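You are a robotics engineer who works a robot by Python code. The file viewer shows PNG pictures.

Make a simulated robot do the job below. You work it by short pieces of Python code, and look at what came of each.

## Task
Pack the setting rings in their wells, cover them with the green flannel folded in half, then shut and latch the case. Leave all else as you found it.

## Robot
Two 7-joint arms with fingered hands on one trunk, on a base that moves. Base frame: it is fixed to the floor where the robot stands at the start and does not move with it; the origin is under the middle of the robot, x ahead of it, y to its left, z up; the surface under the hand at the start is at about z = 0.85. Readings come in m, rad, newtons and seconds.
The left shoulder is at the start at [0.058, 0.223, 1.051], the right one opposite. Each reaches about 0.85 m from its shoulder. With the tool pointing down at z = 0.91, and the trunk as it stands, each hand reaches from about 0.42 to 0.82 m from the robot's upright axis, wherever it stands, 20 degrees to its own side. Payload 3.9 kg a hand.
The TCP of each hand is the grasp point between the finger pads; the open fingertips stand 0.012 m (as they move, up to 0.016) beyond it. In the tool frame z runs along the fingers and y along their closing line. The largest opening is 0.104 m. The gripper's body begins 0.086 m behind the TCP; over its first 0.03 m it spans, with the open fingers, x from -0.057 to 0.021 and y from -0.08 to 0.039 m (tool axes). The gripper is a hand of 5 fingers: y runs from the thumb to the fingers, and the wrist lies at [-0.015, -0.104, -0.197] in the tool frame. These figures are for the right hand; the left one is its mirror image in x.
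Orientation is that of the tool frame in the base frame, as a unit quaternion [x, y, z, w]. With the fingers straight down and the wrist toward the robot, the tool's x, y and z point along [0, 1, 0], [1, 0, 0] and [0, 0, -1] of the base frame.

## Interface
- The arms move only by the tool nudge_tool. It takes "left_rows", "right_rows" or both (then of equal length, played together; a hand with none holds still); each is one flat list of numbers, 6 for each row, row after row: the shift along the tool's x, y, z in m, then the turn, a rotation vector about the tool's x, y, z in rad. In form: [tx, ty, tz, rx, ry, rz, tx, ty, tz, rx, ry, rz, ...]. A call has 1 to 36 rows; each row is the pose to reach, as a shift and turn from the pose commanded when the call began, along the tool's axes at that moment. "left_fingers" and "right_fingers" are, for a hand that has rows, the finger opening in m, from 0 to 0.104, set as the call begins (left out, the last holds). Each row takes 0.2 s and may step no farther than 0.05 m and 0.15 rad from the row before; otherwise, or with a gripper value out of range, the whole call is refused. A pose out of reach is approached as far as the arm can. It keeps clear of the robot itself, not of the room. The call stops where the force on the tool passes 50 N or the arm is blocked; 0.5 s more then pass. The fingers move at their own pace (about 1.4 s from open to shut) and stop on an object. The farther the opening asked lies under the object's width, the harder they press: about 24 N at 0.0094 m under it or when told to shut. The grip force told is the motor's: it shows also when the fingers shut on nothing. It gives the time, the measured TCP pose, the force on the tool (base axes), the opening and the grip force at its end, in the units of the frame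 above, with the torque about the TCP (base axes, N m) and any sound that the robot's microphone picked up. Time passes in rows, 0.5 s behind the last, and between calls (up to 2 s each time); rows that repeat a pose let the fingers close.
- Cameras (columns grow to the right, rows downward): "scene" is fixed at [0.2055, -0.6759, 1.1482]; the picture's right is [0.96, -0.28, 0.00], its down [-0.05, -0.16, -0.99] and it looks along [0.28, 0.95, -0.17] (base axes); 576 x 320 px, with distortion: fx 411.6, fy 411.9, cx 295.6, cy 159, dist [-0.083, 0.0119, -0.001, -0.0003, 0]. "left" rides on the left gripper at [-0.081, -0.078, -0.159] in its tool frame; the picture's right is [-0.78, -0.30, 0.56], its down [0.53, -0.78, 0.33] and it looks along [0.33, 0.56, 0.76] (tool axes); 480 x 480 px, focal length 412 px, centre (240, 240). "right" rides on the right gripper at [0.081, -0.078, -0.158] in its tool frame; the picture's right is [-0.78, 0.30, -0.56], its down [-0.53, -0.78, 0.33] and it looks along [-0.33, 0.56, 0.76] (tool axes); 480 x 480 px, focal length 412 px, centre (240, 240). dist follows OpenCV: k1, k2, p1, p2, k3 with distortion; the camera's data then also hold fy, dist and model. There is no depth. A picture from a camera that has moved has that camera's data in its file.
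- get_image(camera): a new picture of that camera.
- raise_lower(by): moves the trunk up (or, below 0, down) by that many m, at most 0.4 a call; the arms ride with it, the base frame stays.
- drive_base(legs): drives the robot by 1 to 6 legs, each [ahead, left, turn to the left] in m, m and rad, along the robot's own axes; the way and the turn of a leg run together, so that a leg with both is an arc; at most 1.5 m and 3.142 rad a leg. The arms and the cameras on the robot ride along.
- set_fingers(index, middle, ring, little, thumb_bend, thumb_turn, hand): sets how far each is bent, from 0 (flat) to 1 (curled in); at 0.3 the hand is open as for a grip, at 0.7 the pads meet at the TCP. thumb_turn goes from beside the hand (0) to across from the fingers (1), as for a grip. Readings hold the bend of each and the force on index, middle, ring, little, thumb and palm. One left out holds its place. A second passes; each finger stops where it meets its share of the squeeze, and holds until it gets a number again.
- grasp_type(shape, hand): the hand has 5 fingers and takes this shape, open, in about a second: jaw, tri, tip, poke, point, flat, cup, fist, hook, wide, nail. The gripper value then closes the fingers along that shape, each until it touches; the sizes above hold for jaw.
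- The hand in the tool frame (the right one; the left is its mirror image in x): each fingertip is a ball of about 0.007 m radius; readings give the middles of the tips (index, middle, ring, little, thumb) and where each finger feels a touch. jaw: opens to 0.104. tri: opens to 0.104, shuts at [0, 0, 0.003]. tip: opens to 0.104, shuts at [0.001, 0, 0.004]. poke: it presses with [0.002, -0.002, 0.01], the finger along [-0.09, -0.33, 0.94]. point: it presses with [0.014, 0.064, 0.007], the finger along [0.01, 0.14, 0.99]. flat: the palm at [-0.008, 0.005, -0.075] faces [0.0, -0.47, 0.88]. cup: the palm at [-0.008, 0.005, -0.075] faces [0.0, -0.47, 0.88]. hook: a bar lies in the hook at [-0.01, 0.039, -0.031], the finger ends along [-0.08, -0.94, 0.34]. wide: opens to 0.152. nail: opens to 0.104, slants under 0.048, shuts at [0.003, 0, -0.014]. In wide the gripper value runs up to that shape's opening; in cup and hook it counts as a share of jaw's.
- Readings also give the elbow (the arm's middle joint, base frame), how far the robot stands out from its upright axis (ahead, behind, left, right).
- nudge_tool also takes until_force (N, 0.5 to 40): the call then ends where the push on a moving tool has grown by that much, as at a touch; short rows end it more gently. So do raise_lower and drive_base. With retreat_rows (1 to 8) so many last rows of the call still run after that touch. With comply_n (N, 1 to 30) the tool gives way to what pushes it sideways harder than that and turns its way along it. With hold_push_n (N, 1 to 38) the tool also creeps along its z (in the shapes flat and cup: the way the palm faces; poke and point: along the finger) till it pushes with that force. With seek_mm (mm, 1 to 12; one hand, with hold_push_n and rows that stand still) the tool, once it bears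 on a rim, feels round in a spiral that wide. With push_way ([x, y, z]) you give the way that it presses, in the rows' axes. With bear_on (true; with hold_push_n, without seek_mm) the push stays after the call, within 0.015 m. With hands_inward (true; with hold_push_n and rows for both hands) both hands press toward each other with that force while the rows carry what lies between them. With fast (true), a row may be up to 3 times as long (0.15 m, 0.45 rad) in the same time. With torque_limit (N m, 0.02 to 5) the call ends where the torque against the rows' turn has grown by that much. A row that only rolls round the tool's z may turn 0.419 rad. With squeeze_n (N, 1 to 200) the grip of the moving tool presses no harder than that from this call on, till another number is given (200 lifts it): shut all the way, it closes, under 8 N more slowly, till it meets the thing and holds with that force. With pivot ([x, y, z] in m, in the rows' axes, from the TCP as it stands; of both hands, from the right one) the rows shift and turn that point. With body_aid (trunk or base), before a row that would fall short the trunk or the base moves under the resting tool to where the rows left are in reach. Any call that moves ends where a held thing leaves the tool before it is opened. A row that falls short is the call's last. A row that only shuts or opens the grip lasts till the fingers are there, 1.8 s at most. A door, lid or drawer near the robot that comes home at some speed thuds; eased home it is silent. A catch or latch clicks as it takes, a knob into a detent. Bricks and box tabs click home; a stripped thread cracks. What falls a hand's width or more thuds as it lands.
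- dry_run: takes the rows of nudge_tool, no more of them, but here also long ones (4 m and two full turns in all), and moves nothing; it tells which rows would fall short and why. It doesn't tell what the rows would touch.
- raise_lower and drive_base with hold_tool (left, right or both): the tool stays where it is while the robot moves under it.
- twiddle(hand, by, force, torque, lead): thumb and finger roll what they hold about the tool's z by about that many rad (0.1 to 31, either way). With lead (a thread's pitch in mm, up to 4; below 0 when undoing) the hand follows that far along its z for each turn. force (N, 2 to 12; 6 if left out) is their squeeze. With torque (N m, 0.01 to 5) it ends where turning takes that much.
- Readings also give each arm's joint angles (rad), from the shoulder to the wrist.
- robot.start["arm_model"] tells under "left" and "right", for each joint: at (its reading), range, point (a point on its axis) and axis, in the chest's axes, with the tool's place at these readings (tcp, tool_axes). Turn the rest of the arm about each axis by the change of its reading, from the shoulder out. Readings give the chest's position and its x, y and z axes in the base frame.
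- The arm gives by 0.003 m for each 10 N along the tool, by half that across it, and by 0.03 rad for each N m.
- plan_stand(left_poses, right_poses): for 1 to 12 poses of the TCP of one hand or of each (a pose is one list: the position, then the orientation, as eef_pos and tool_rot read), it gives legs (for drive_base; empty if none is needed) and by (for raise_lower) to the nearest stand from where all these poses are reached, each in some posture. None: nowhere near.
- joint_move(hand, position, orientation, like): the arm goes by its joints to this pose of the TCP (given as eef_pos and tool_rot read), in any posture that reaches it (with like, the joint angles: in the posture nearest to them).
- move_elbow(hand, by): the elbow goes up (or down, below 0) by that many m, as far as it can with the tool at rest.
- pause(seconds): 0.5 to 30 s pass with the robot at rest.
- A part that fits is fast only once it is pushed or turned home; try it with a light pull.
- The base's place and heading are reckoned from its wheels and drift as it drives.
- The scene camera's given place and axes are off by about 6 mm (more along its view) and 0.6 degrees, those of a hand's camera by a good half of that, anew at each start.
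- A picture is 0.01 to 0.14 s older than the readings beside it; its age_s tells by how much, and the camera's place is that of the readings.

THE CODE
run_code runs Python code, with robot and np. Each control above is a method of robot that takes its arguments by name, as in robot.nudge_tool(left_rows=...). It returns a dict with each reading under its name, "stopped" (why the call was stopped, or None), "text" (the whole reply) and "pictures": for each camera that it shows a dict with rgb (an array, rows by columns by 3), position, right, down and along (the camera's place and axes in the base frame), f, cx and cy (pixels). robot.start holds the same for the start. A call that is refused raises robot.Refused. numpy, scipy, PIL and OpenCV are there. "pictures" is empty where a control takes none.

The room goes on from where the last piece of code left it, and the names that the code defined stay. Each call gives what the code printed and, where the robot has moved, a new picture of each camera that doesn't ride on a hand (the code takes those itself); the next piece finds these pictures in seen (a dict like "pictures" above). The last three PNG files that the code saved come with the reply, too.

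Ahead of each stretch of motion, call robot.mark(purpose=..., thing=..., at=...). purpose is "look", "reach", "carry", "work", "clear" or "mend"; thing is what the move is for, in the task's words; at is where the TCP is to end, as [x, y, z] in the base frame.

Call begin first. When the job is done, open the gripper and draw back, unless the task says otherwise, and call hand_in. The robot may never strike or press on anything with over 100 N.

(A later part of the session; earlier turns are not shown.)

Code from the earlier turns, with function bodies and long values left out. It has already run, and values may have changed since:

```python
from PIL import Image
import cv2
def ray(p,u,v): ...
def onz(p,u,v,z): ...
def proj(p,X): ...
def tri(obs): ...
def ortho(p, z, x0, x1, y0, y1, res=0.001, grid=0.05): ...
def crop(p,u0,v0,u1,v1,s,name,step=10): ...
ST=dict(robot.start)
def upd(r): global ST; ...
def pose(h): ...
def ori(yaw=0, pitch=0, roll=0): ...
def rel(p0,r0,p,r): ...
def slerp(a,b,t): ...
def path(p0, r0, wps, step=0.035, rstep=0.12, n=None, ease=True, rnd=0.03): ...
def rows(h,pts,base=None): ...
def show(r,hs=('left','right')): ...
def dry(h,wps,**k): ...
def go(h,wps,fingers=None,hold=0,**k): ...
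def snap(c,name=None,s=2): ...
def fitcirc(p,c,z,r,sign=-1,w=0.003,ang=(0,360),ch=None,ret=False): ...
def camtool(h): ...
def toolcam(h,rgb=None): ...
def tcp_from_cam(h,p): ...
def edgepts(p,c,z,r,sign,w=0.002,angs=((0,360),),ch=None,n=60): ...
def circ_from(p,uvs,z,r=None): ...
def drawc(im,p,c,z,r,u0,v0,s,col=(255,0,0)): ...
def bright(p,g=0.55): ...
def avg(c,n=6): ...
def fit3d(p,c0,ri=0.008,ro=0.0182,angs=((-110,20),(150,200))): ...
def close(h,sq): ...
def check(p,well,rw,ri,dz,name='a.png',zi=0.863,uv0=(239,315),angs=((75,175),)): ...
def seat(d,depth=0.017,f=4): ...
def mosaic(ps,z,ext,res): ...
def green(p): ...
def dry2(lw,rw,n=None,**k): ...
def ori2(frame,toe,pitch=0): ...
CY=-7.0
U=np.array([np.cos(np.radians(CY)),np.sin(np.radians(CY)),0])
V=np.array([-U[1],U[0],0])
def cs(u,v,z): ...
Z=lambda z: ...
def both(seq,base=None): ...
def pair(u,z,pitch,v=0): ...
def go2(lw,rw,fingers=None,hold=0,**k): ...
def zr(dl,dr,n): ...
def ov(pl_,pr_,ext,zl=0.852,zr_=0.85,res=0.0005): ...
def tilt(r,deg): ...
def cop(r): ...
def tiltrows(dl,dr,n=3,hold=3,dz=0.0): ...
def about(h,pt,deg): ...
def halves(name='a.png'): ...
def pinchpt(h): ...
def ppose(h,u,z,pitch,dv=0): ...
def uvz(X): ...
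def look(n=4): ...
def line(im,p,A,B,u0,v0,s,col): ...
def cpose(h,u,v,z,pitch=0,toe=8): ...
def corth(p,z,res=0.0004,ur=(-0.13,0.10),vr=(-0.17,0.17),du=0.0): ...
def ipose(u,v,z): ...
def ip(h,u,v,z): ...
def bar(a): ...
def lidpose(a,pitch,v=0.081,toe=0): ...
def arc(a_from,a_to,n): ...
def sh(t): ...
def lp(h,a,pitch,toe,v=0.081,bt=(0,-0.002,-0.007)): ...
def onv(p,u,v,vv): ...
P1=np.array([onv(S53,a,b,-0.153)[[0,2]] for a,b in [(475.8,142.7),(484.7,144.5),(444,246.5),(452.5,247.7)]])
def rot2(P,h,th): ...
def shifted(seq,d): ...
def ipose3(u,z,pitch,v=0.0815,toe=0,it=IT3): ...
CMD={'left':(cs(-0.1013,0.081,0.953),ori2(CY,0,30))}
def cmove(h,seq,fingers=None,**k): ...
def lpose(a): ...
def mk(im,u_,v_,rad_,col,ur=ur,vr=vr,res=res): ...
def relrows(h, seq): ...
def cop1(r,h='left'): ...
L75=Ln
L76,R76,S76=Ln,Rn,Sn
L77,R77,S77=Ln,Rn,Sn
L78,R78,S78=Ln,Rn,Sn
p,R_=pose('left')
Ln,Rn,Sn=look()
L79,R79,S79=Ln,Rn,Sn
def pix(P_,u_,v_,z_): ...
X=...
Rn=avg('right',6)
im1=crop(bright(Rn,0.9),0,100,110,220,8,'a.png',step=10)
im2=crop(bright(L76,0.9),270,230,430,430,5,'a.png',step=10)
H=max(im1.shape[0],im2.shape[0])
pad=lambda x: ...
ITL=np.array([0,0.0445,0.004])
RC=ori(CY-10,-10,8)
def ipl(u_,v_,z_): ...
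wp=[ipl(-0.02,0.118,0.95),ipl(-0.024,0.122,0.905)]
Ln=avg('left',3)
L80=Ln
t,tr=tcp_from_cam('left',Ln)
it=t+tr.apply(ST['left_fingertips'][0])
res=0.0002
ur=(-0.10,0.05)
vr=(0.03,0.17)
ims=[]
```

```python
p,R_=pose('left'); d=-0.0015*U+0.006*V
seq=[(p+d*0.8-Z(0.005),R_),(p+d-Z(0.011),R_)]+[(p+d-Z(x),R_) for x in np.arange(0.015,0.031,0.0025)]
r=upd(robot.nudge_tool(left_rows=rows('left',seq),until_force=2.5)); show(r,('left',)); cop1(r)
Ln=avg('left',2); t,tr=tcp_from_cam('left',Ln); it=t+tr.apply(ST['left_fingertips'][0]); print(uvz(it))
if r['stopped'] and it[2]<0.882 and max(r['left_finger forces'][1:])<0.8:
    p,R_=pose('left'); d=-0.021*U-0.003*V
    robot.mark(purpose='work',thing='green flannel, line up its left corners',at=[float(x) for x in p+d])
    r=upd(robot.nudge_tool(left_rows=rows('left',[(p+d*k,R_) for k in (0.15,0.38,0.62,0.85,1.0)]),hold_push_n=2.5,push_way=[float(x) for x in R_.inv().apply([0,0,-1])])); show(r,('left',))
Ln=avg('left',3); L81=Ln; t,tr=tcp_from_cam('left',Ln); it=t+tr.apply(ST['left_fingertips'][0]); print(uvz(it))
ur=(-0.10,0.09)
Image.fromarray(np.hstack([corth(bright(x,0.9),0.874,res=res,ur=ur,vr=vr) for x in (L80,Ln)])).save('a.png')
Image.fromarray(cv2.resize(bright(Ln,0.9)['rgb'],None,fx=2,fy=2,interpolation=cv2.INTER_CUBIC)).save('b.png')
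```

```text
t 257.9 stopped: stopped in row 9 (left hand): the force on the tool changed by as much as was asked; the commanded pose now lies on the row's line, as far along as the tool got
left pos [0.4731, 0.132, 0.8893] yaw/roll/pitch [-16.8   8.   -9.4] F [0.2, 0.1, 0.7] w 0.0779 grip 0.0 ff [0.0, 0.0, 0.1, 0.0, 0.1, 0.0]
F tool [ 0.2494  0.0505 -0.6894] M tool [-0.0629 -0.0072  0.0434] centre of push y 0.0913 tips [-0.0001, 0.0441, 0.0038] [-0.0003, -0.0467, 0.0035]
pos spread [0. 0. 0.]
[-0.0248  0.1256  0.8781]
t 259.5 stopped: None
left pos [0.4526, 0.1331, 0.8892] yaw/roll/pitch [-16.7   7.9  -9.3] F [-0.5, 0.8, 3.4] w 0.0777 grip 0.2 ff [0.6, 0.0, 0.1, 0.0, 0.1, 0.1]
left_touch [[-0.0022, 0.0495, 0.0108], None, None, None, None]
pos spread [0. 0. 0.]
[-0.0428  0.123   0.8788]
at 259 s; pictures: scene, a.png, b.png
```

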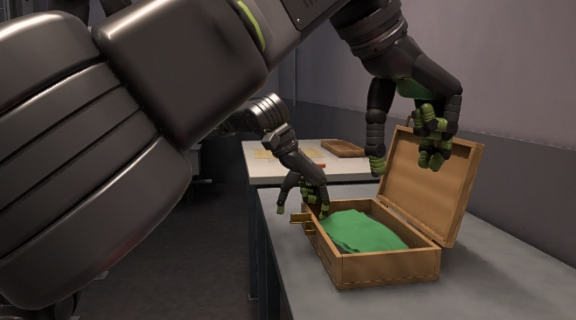

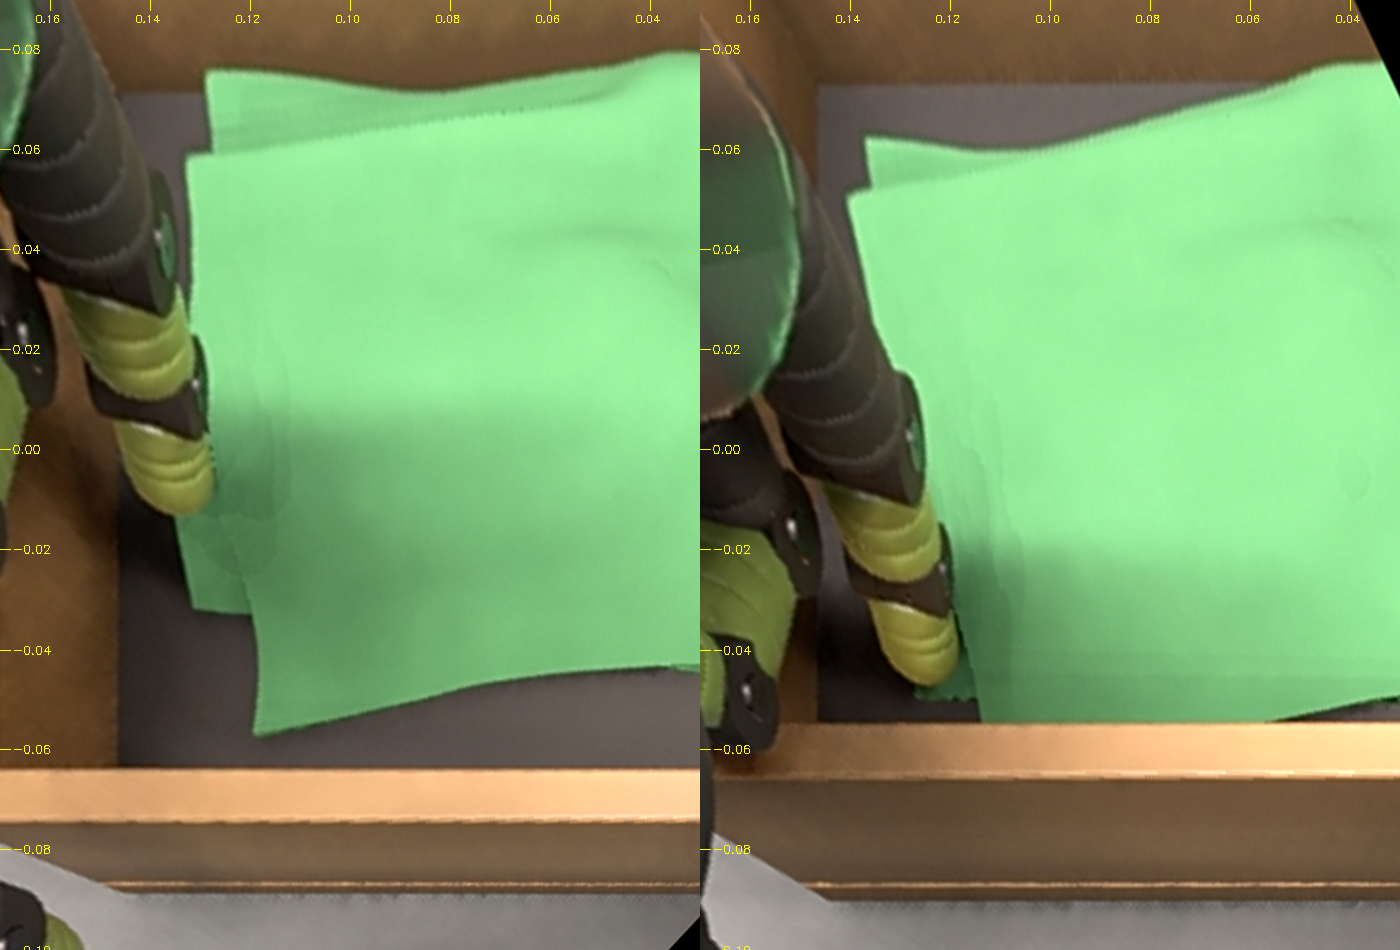

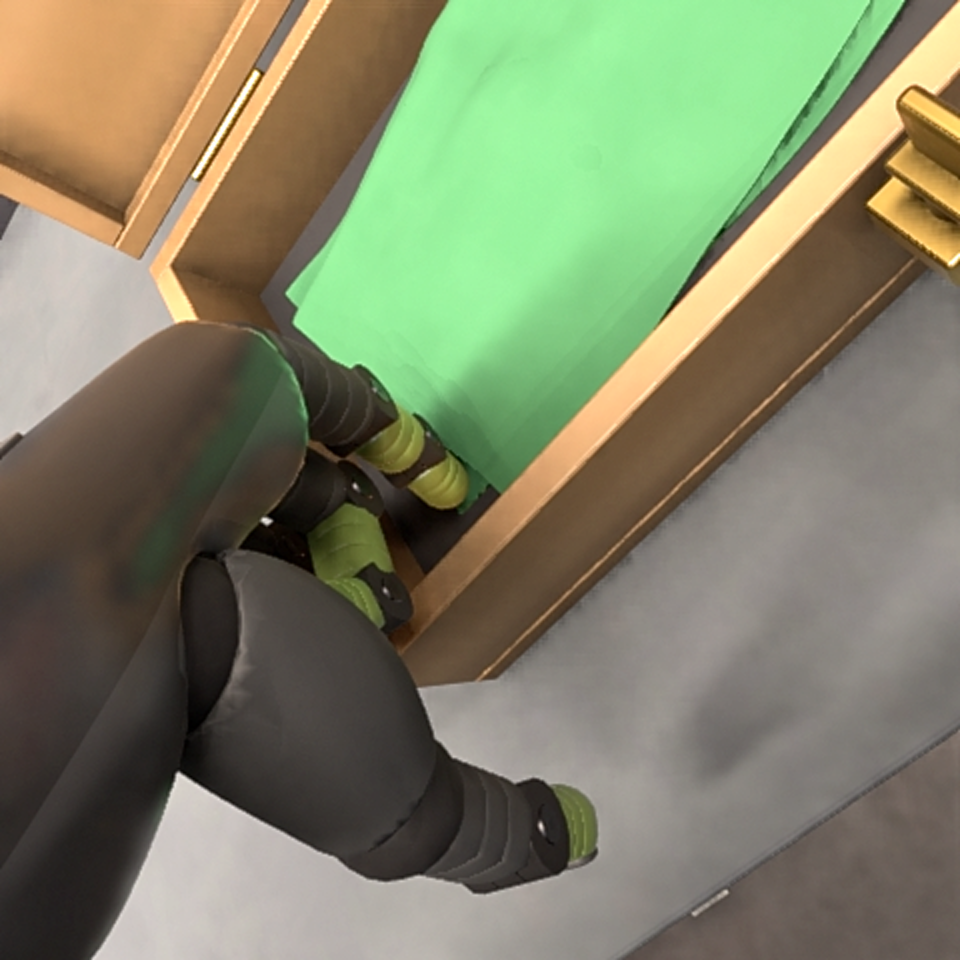

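```python
p,R_=pose('left')
robot.mark(purpose='reach',thing='case lid handle',at=[float(x) for x in cs(0.141,0.081,1.084)])
r=go('left',[(p+Z(0.05),R_),(cs(-0.01,0.085,1.07),ori2(CY,-5,0))],n=8,rnd=0.02)
Ln,Rn,Sn=look(); L82,R82,S82=Ln,Rn,Sn
Image.fromarray(corth(bright(L82,0.9),0.880,res=0.00025,ur=(-0.10,0.10),vr=(-0.16,0.16))).save('c.png')
```

```text
t 261.7 stopped: None
left pos [0.5246, 0.0775, 1.0689] yaw/roll/pitch [-12.3  -0.   -0.3] F [-0.3, -0.2, 0.1] w 0.0777 grip 0.0 ff [0.1, 0.0, 0.1, 0.0, 0.1, 0.1]
pos spread [0. 0. 0.]
pos spread [0. 0. 0.]
pos spread [0. 0. 0.]
at 262 s; pictures: scene, a.png, b.png, c.png
```

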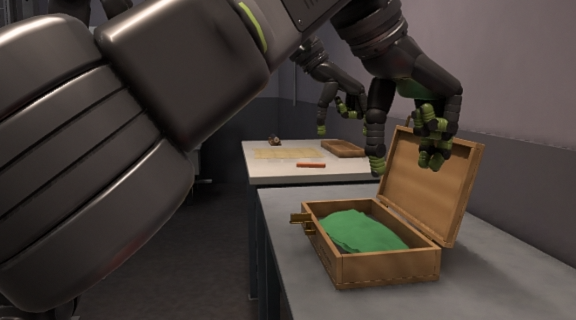

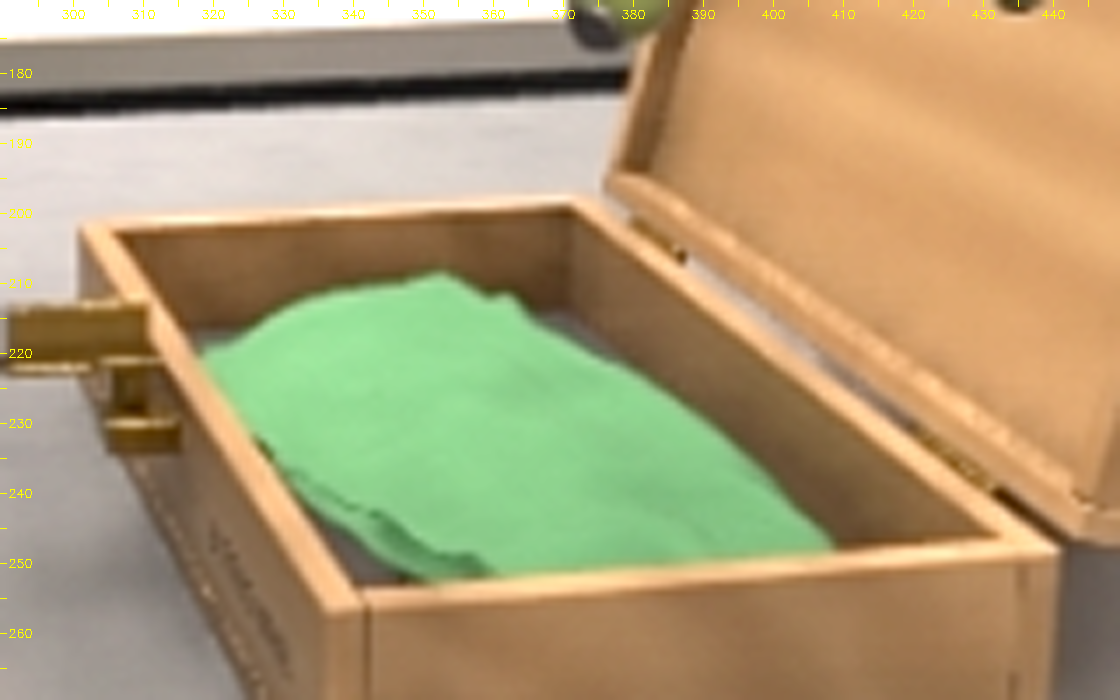

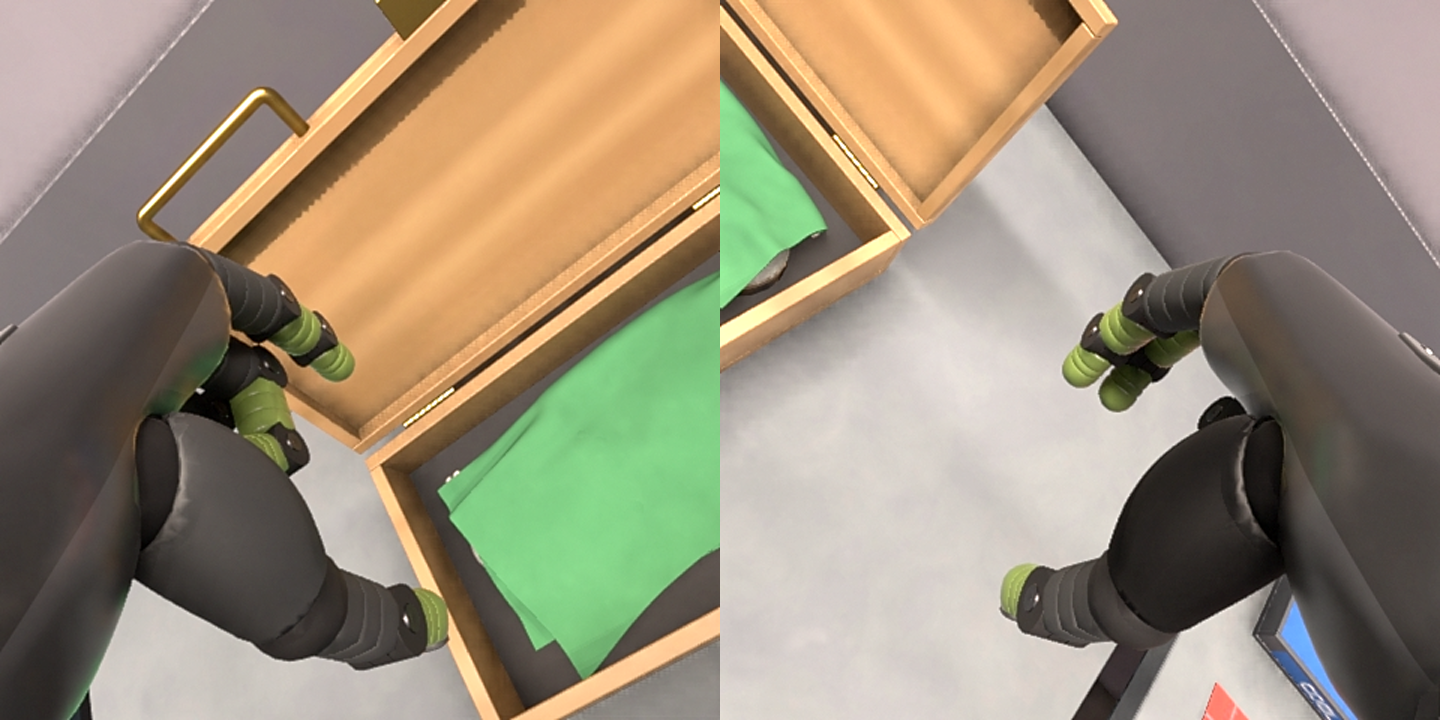

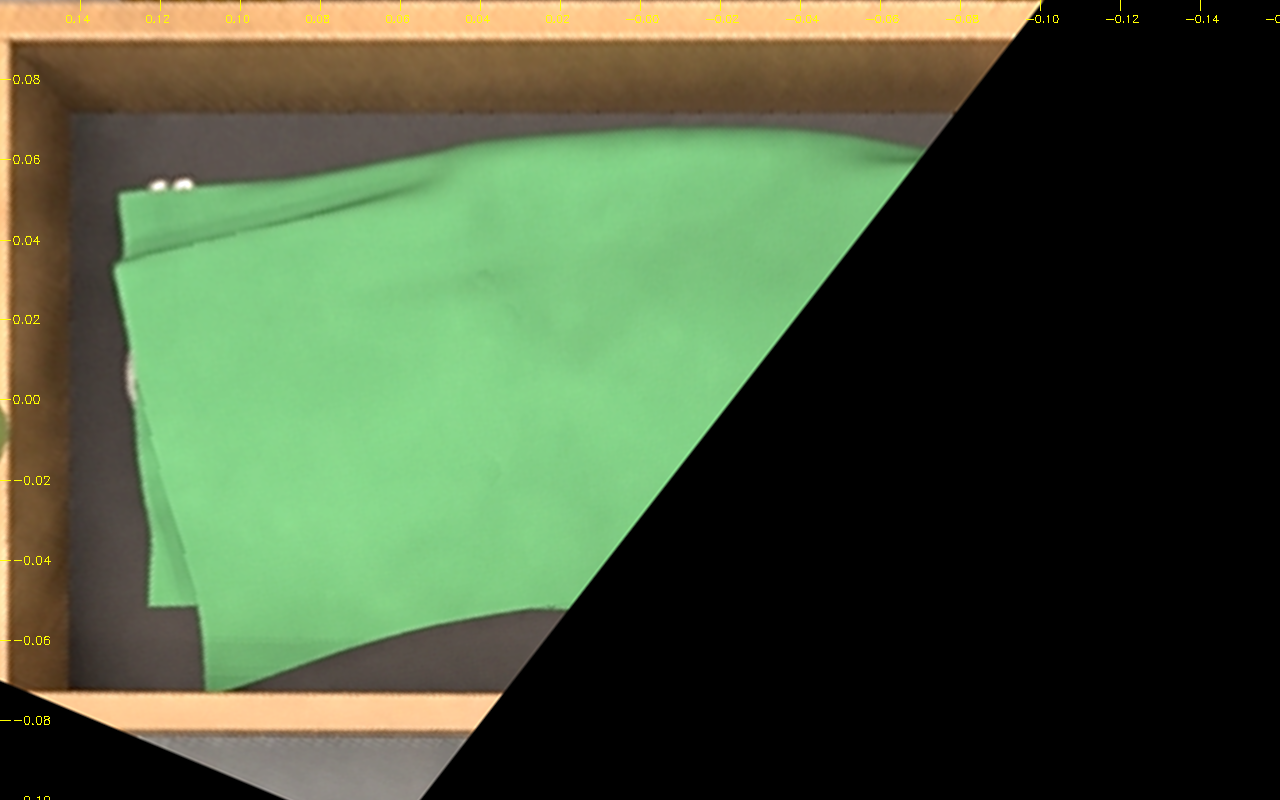

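```python
ITR=np.array([0.0075,0.0225,0.004]); RD=ori(CY+10,-8,-5)
def ipr(u_,v_,z_): return (cs(u_,v_,z_)-RD.apply(ITR),RD)
rw=[(cs(-0.01,-0.12,0.99),RD),ipr(0.018,-0.079,0.935)]
LHV=(cs(0.138,0.081,1.128),ori2(CY,0,10))
lw=[(cs(0.04,0.085,1.125),ori2(CY,-3,4)),LHV]
a=path(*pose('left'),lw,n=9); b=path(*pose('right'),rw,n=9)
t=robot.dry_run(left_rows=rows('left',a),right_rows=rows('right',b))['text']; print(sh(t))
if 'fall short' not in t:
    robot.mark(purpose='mend',thing='green flannel, centre its right end',at=[float(x) for x in ipr(0.004,-0.079,0.894)[0]])
    r=go2(lw,rw,n=9,left_fingers=0.026,right_fingers=0.03)
Ln,Rn,Sn=look(); L83,R83,S83=Ln,Rn,Sn
t,tr=tcp_from_cam('right',Rn); print([uvz(t+tr.apply(ST['right_fingertips'][i])) for i in (0,1,4)])
ur=(-0.10,0.10); vr=(-0.16,0.16); res=0.00025
im=corth(bright(R83,0.9),0.879,res=res,ur=ur,vr=vr,du=0.0035)
for vv,rr_ in ((-0.0985,0.029),(-0.0215,0.0255),(0.046,0.0225),(0.108,0.02)): mk(im,0.005,vv,rr_,(0,0,255),ur,vr,res)
Image.fromarray(im).save('c.png')
```

```text
every row is in reach
t 264.5 stopped: None
left pos [0.6713, 0.0575, 1.1261] yaw/roll/pitch [-6.8  0.  10. ] F [-0.4, -0.2, 0.8] w 0.0265 grip 0.1 ff [0.0, 0.1, 0.0, 0.1, 0.0, 0.0]
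right pos [0.5096, -0.0935, 0.942] yaw/roll/pitch [ 3.2 -5.  -7.8] F [0.6, -0.3, -0.6] w 0.0293 grip 0.0 ff [0.0, 0.0, 0.0, 0.1, 0.1, 0.1]
pos spread [0. 0. 0.]
pos spread [0. 0. 0.]
pos spread [0. 0. 0.]
[array([ 0.0155, -0.0773,  0.9349]), array([ 0.0195, -0.0941,  0.9365]), array([-0.0253, -0.0932,  0.9418])]
at 265 s; pictures: scene, a.png, b.png, c.png
```

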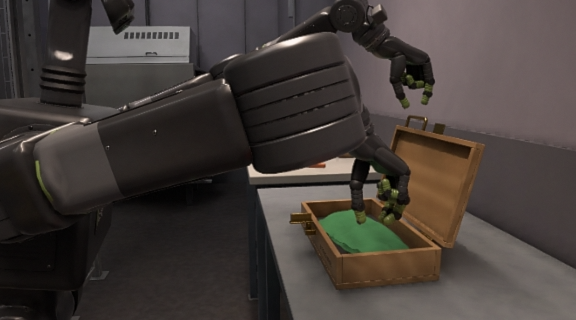

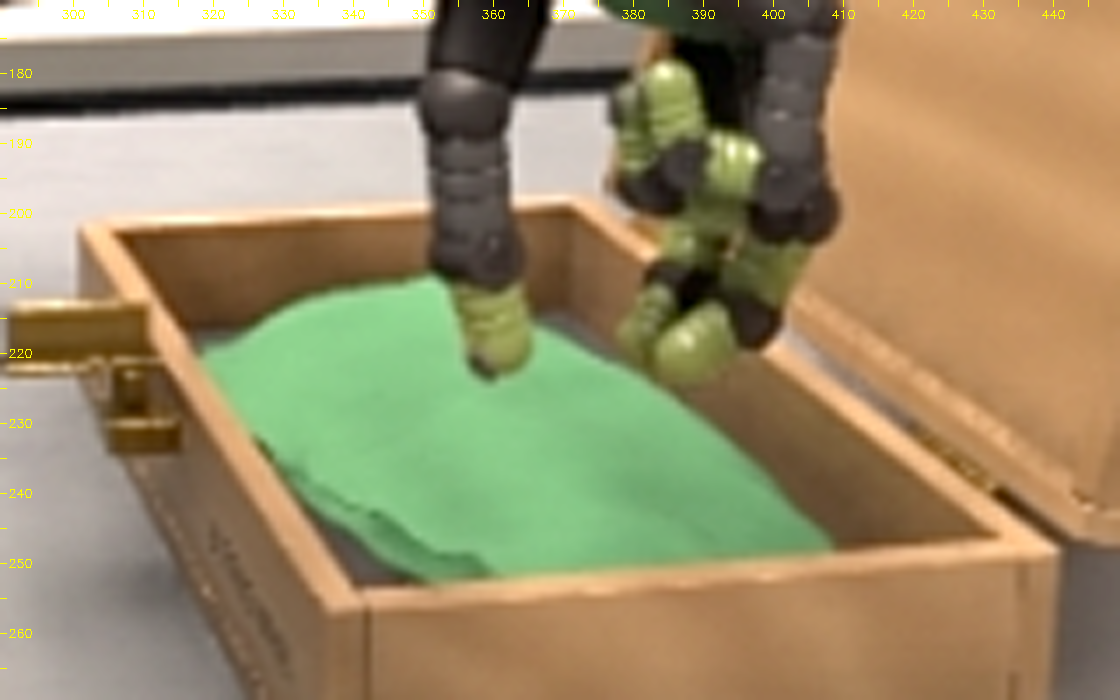

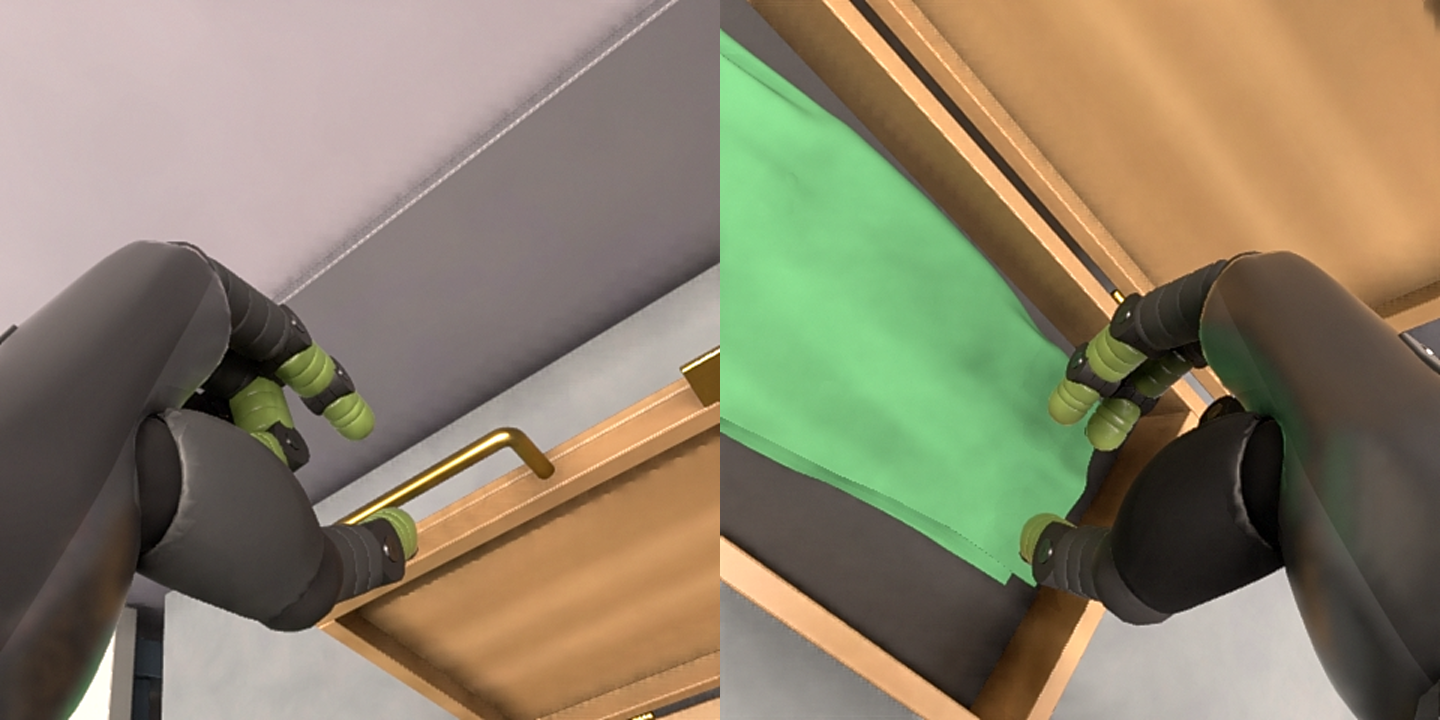

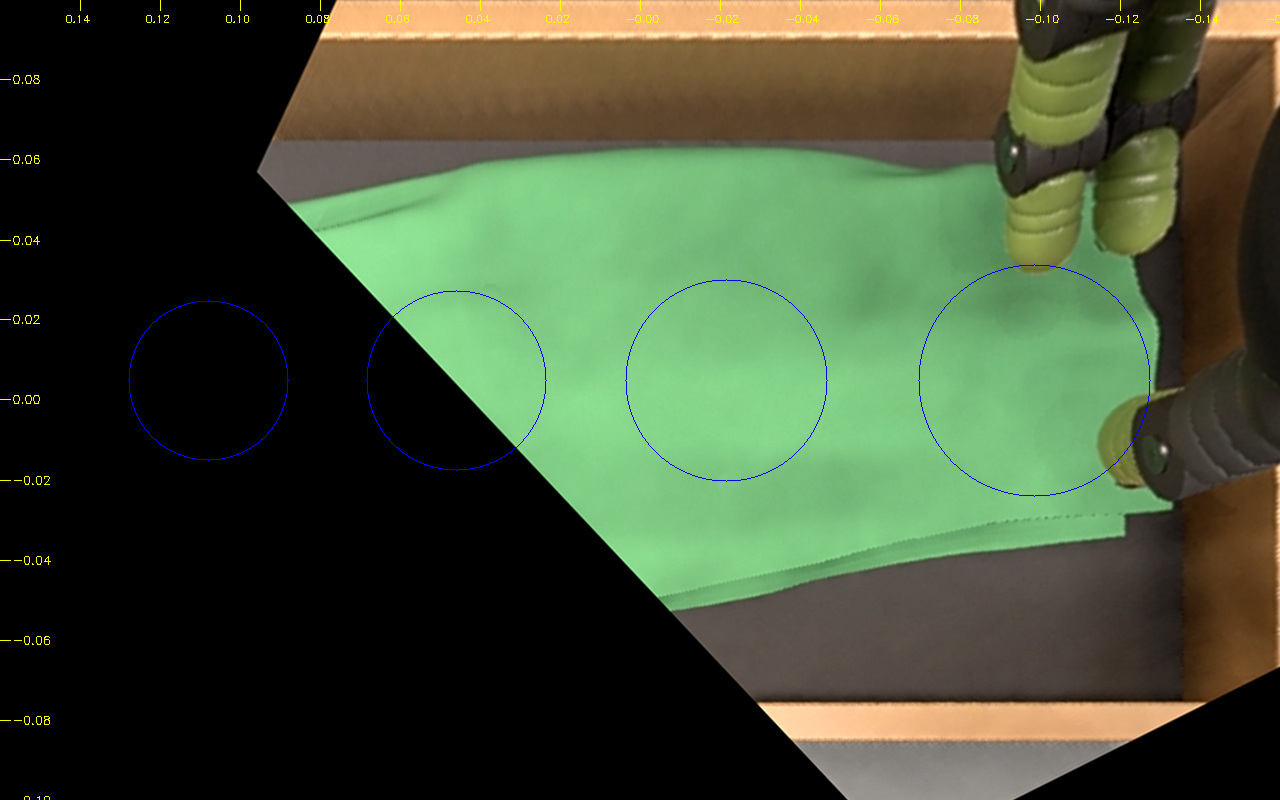

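```python
p,R_=pose('right'); d=-0.0145*U
seq=[(p+d*0.5-Z(0.010),R_),(p+d-Z(0.024),R_),(p+d-Z(0.033),R_)]
r=upd(robot.nudge_tool(right_rows=rows('right',seq))); show(r,('right',))
p,R_=pose('right')
r=upd(robot.nudge_tool(right_rows=rows('right',[(p-Z(x),R_) for x in np.arange(0.002,0.0161,0.002)]),until_force=2.5)); show(r,('right',))
p,R_=pose('right'); print(uvz(p+R_.apply(r['right_fingertips'][0])))
if r['stopped']:
    d=-0.011*U-0.001*V
    robot.mark(purpose='work',thing='green flannel, centre its right end',at=[float(x) for x in p+d])
    r=upd(robot.nudge_tool(right_rows=rows('right',[(p+d*k,R_) for k in (0.25,0.65,1.0)]),hold_push_n=2.5,push_way=[float(x) for x in R_.inv().apply([0,0,-1])])); show(r,('right',))
    p,R_=pose('right')
    robot.mark(purpose='clear',thing='green flannel',at=[float(x) for x in p+Z(0.10)])
    r=go('right',[(p+Z(0.05),R_),(cs(-0.03,-0.10,1.02),ori2(CY,10,-3))],n=6,rnd=0.02)
Ln,Rn,Sn=look(); L84,R84,S84=Ln,Rn,Sn
im=corth(bright(R84,0.9),0.879,res=res,ur=ur,vr=vr,du=0.0035)
for vv,rr_ in ((-0.0985,0.029),(-0.0215,0.0255),(0.046,0.0225),(0.108,0.02)): mk(im,0.005,vv,rr_,(0,0,255),ur,vr,res)
Image.fromarray(im).save('c.png')
```

```text
t 265.6 stopped: None
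right pos [0.4955, -0.0935, 0.9096] yaw/roll/pitch [ 3.2 -4.8 -7.8] F [-0.6, 0.4, 0.2] w 0.0293 grip 0.0 ff [0.0, 0.1, 0.1, 0.0, 0.2, 0.0]
t 267.6 stopped: stopped in row 7 (right hand): the force on the tool changed by as much as was asked; the commanded pose now lies on the row's line, as far along as the tool got
right pos [0.4967, -0.094, 0.9016] yaw/roll/pitch [ 3.2 -4.8 -7.6] F [-1.6, 0.5, 1.7] w 0.0293 grip 0.1 ff [0.0, 0.0, 0.0, 0.1, 0.1, 0.1]
[ 0.0028 -0.0793  0.8937]
t 268.7 stopped: None
right pos [0.4857, -0.0935, 0.9006] yaw/roll/pitch [ 3.2 -4.8 -7.6] F [0.4, 0.2, 1.8] w 0.0306 grip 0.0 ff [0.0, 0.0, 0.0, 0.1, 0.0, 0.0]
t 270.9 stopped: None
right pos [0.4825, -0.1018, 1.0182] yaw/roll/pitch [ 2.9  0.2 -3.2] F [-0.2, -0.7, -0.5] w 0.0301 grip 0.0 ff [0.1, 0.1, 0.0, 0.0, 0.0, 0.0]
pos spread [0. 0. 0.]
pos spread [0. 0. 0.]
pos spread [0. 0. 0.]
at 271 s; pictures: scene, a.png, b.png, c.png
```

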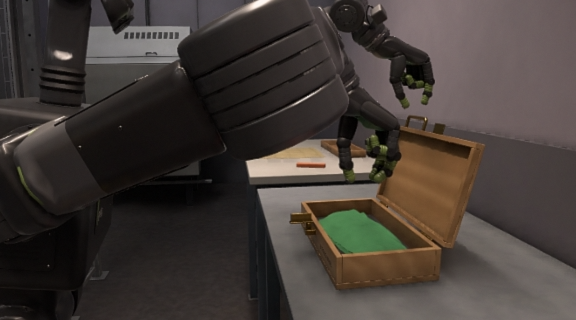

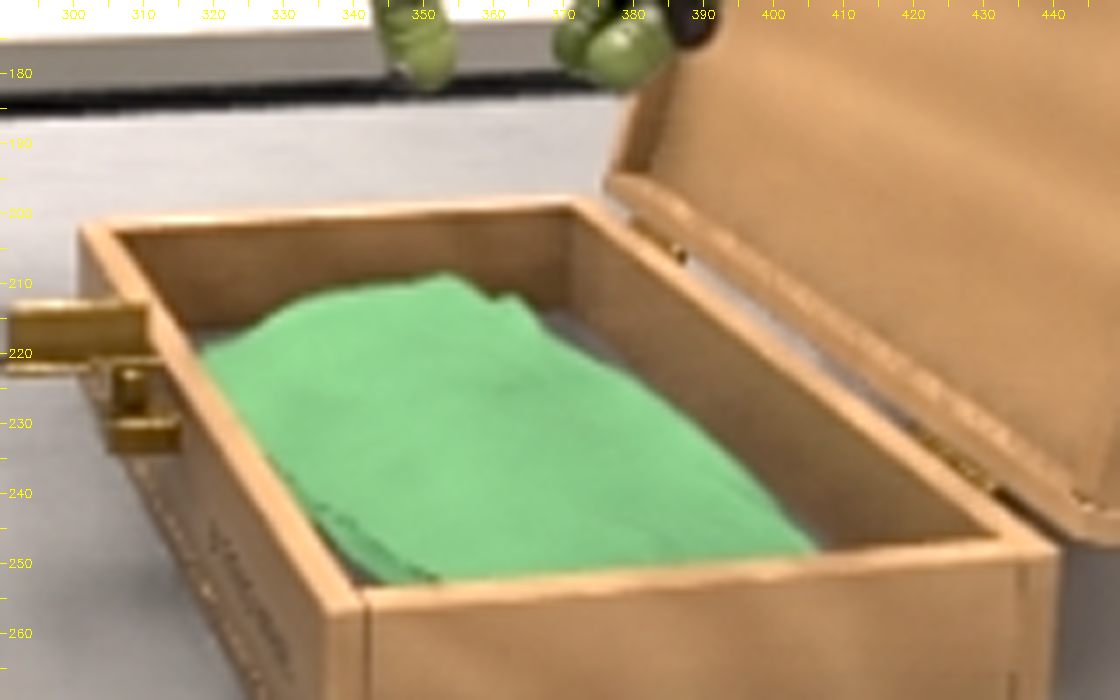

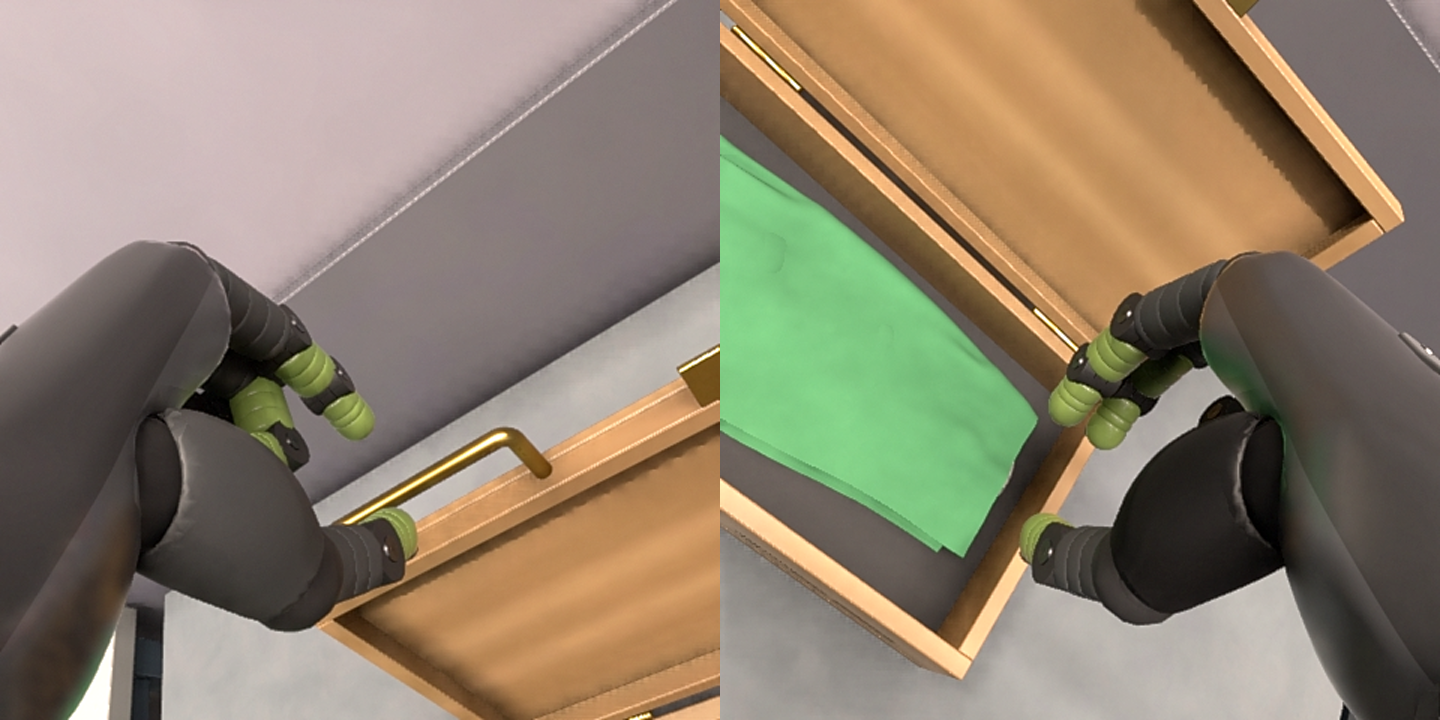

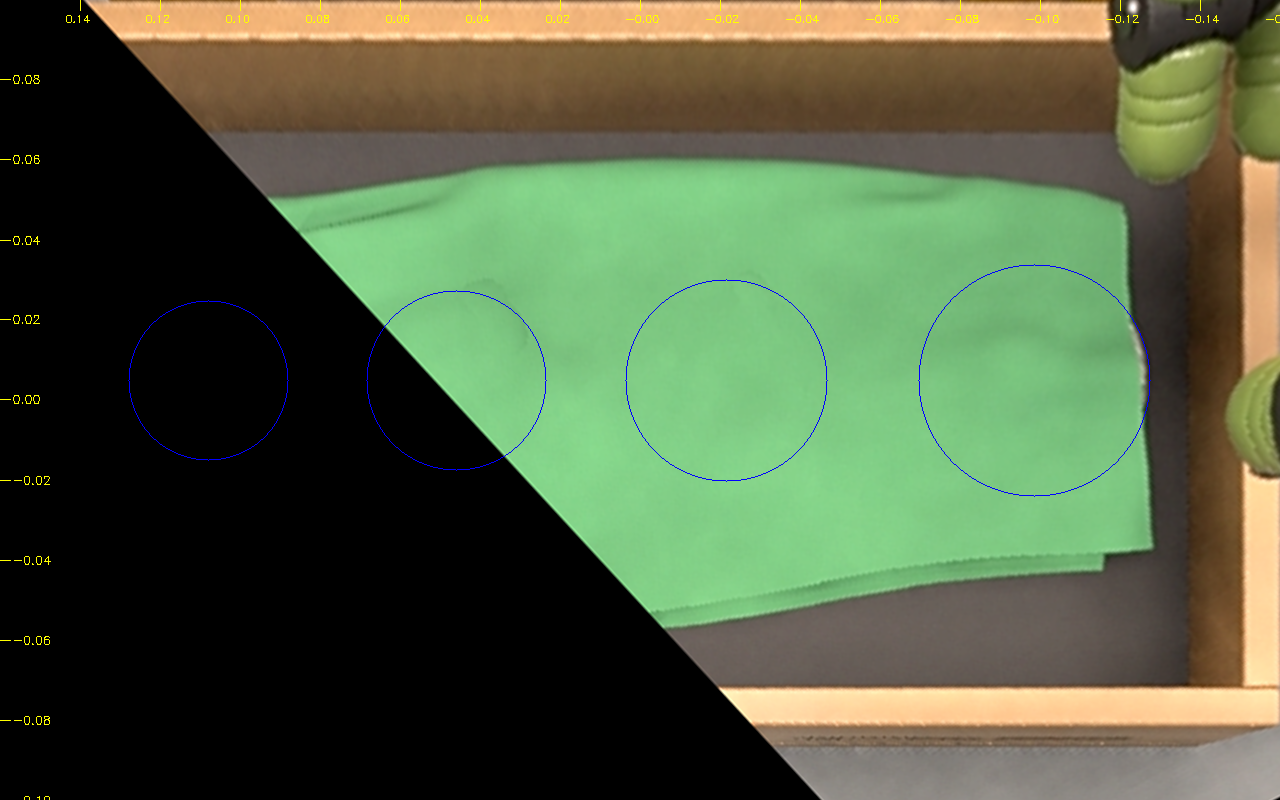

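```python
Sn=avg('scene',8); Ln=avg('left',3)
crop(bright(Sn,0.8),385,75,455,140,14,'a.png',step=5)
p,R_=pose('left'); t,tr=tcp_from_cam('left',Ln); print(uvz(p),uvz(t),ST['left_fingertips'])
print('pred tips',proj(Sn,np.array([p+R_.apply(ST['left_fingertips'][i]) for i in (0,4)])))
print('bar corner tri',uvz(tri([(Sn,425.4,118.2),(Ln,510/1.5,436/1.5)])[0]))
```

```text
pos spread [0. 0. 0.]
pos spread [0. 0. 0.]
[0.1379 0.0814 1.1262] [0.1389 0.0792 1.1271] [[-0.0003, 0.0203, 0.0042], [0.0087, -0.0036, -0.0469], [0.0249, -0.0069, -0.0552], [0.0362, -0.0085, -0.062], [0.0002, -0.0212, 0.003]]
pred tips [[423.3518 101.9594]
 [404.3713 104.9342]]
bar corner tri [0.1449 0.0422 1.0953]
at 271 s; pictures: a.png
```

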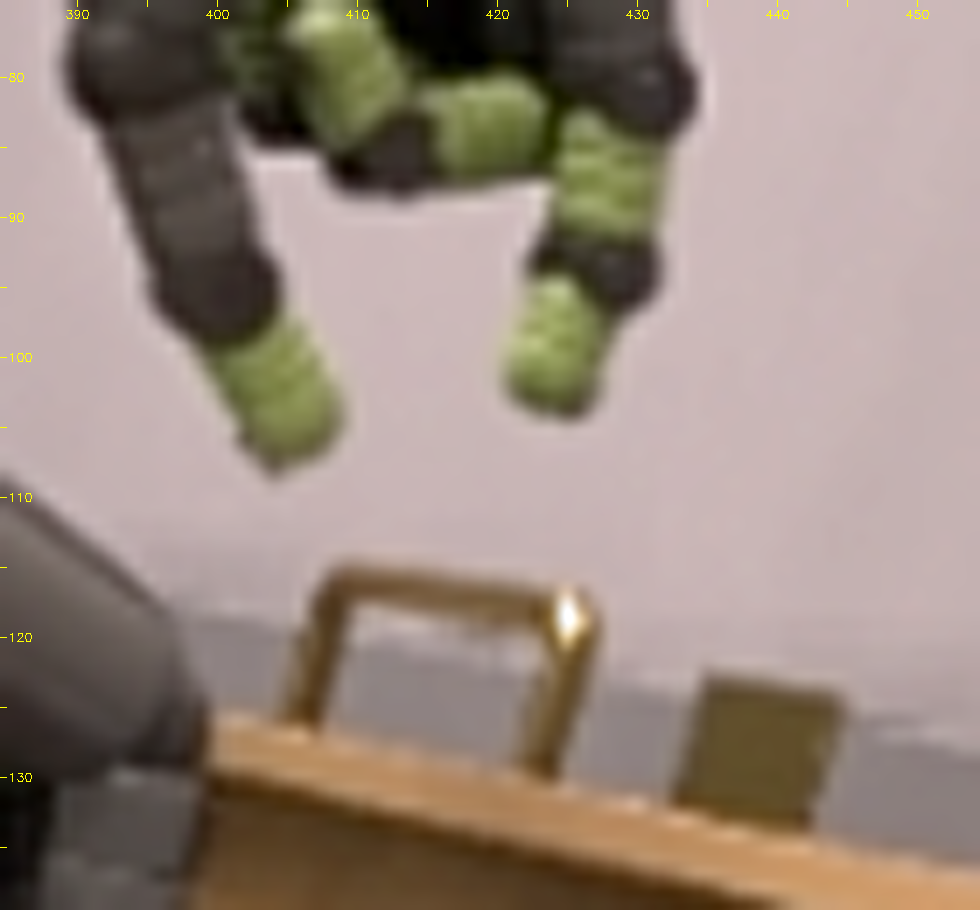

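```python
print(P1)
CMD['left']=(cs(0.1394,0.081,1.1282),ori2(CY,0,10))
HU,HZ,BR=0.0886,0.9094,0.194
BTL=np.array([0,-0.002,-0.010])
def lpose(a,p0=7,p1=30):
    u_,z_=bar(a); Rr=ori2(CY,0,p1+(p0-p1)*np.clip((a-3)/104,0,1)); return (cs(u_,0.081,z_)-Rr.apply(BTL),Rr)
g=lpose(106.95); print(uvz(g[0]))
a=path(*CMD['left'],[(g[0]+Z(0.025),g[1]),g],n=8,rnd=0.008)
RW=(cs(-0.06,-0.30,1.08),ori2(CY,12,0))
b=path(*pose('right'),[RW],n=8)
t=robot.dry_run(left_rows=rows('left',a,base=CMD['left']),right_rows=rows('right',b))['text']; print(sh(t))
if 'fall short' not in t:
    robot.mark(purpose='reach',thing='case lid handle',at=[float(x) for x in g[0]])
    r=cmove('left',a,fingers=0.019,right_rows=rows('right',b),right_fingers=0.08)
    if r['stopped'] is None and np.linalg.norm(r['left_wrist_force'])<3:
        r=cmove('left',[CMD['left']],fingers=0.0,squeeze_n=10); print(r['left_fingertips'])
Ln,Rn,Sn=look()
```

```text
[[0.1298 1.0721]
 [0.1452 1.0691]
 [0.0887 0.9116]
 [0.1035 0.9085]]
[0.1484 0.081  1.0853]
every row is in reach
t 273.1 stopped: None
left pos [0.6813, 0.0577, 1.0848] yaw/roll/pitch [-6.7  0.1  7. ] F [-0.1, -0.1, 1.8] w 0.0203 grip 0.0 ff [0.1, 0.1, 0.0, 0.1, 2.2, 0.1]
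left_touch [None, None, None, None, [0.0004, -0.0169, 0.0106]]
read [0.1482 0.0834 1.0848] cmd [0.1484 0.081  1.0853]
t 274.6 stopped: None
left pos [0.6803, 0.0583, 1.083] yaw/roll/pitch [-6.6  0.1  6.6] F [-3.9, 0.1, 1.6] w 0.0056 grip 9.4 ff [6.8, 0.0, 0.0, 0.1, 12.5, 0.0]
left_touch [[-0.0025, 0.003, -0.0058], None, None, None, [0.0036, -0.0164, 0.0115]]
read [0.1472 0.0839 1.083 ] cmd [0.1484 0.081  1.0853]
[[-0.0024, 0.0028, 0.0029], [0.0087, -0.0041, -0.053], [0.0254, -0.0069, -0.0607], [0.0365, -0.0069, -0.0665], [-0.0003, -0.0134, 0.0025]]
pos spread [0. 0. 0.]
pos spread [0. 0. 0.]
pos spread [0. 0. 0.]
at 275 s; pictures: scene, a.png, b.png
```

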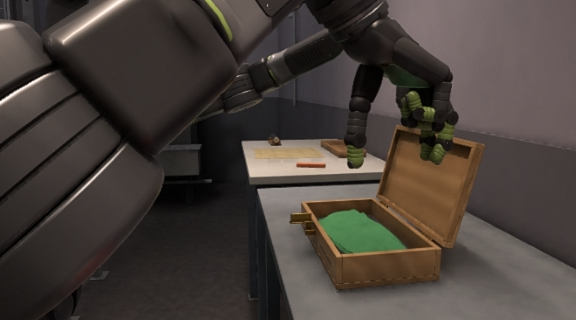

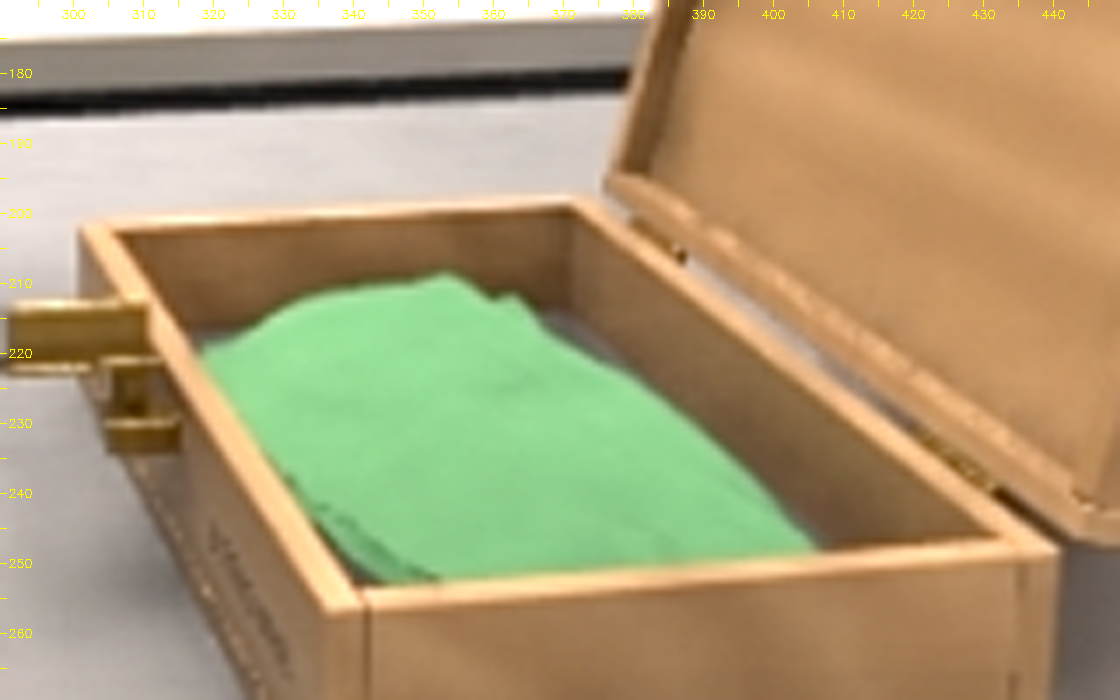

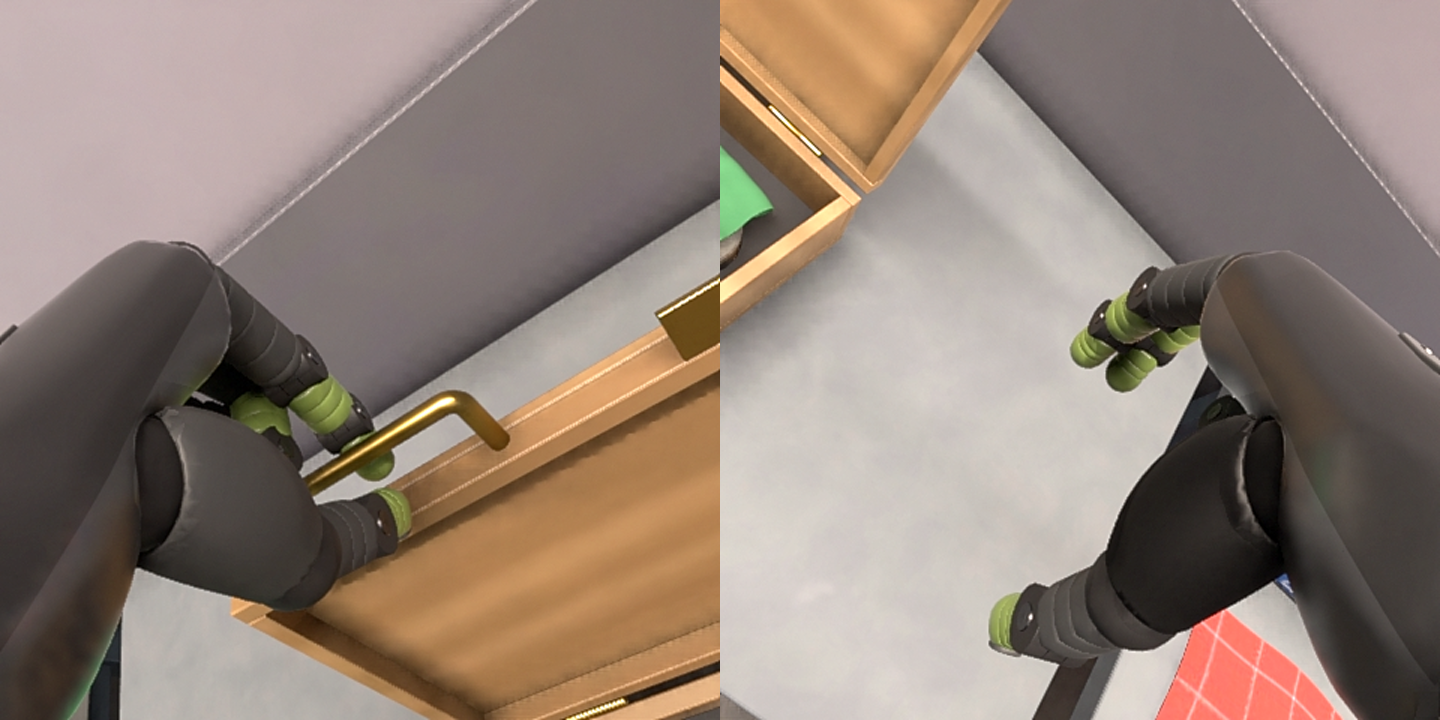

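```python
robot.mark(purpose='work',thing='case lid, shut',at=[float(x) for x in lpose(3)[0]])
s1=[lpose(a) for a in (105.5,102.5,98,92,86,81)]
s1[0]=(s1[0][0]+Z(0.0012),s1[0][1]); s1[1]=(s1[1][0]+Z(0.0008),s1[1][1])
r=cmove('left',s1,fingers=0.0); print(r['left_fingertips'])
Ln,Rn,Sn=look()
```

```text
t 276.4 stopped: None
left pos [0.5943, 0.0688, 1.0917] yaw/roll/pitch [-6.4 -0.  12.8] F [0.5, 1.2, -2.3] w 0.0028 grip 10.1 ff [4.6, 0.1, 0.0, 0.0, 5.1, 0.0]
left_touch [[-0.002, -0.0002, -0.0013], None, None, None, [0.0004, -0.0029, -0.0023]]
read [0.0605 0.0838 1.0917] cmd [0.0624 0.081  1.0917]
[[-0.0024, 0.0028, 0.0029], [0.0099, -0.0034, -0.0511], [0.025, -0.0069, -0.0583], [0.0358, -0.0076, -0.0635], [-0.0006, -0.0073, 0.0027]]
pos spread [0. 0. 0.]
pos spread [0. 0. 0.]
pos spread [0. 0. 0.]
at 276 s; pictures: scene, a.png, b.png
```

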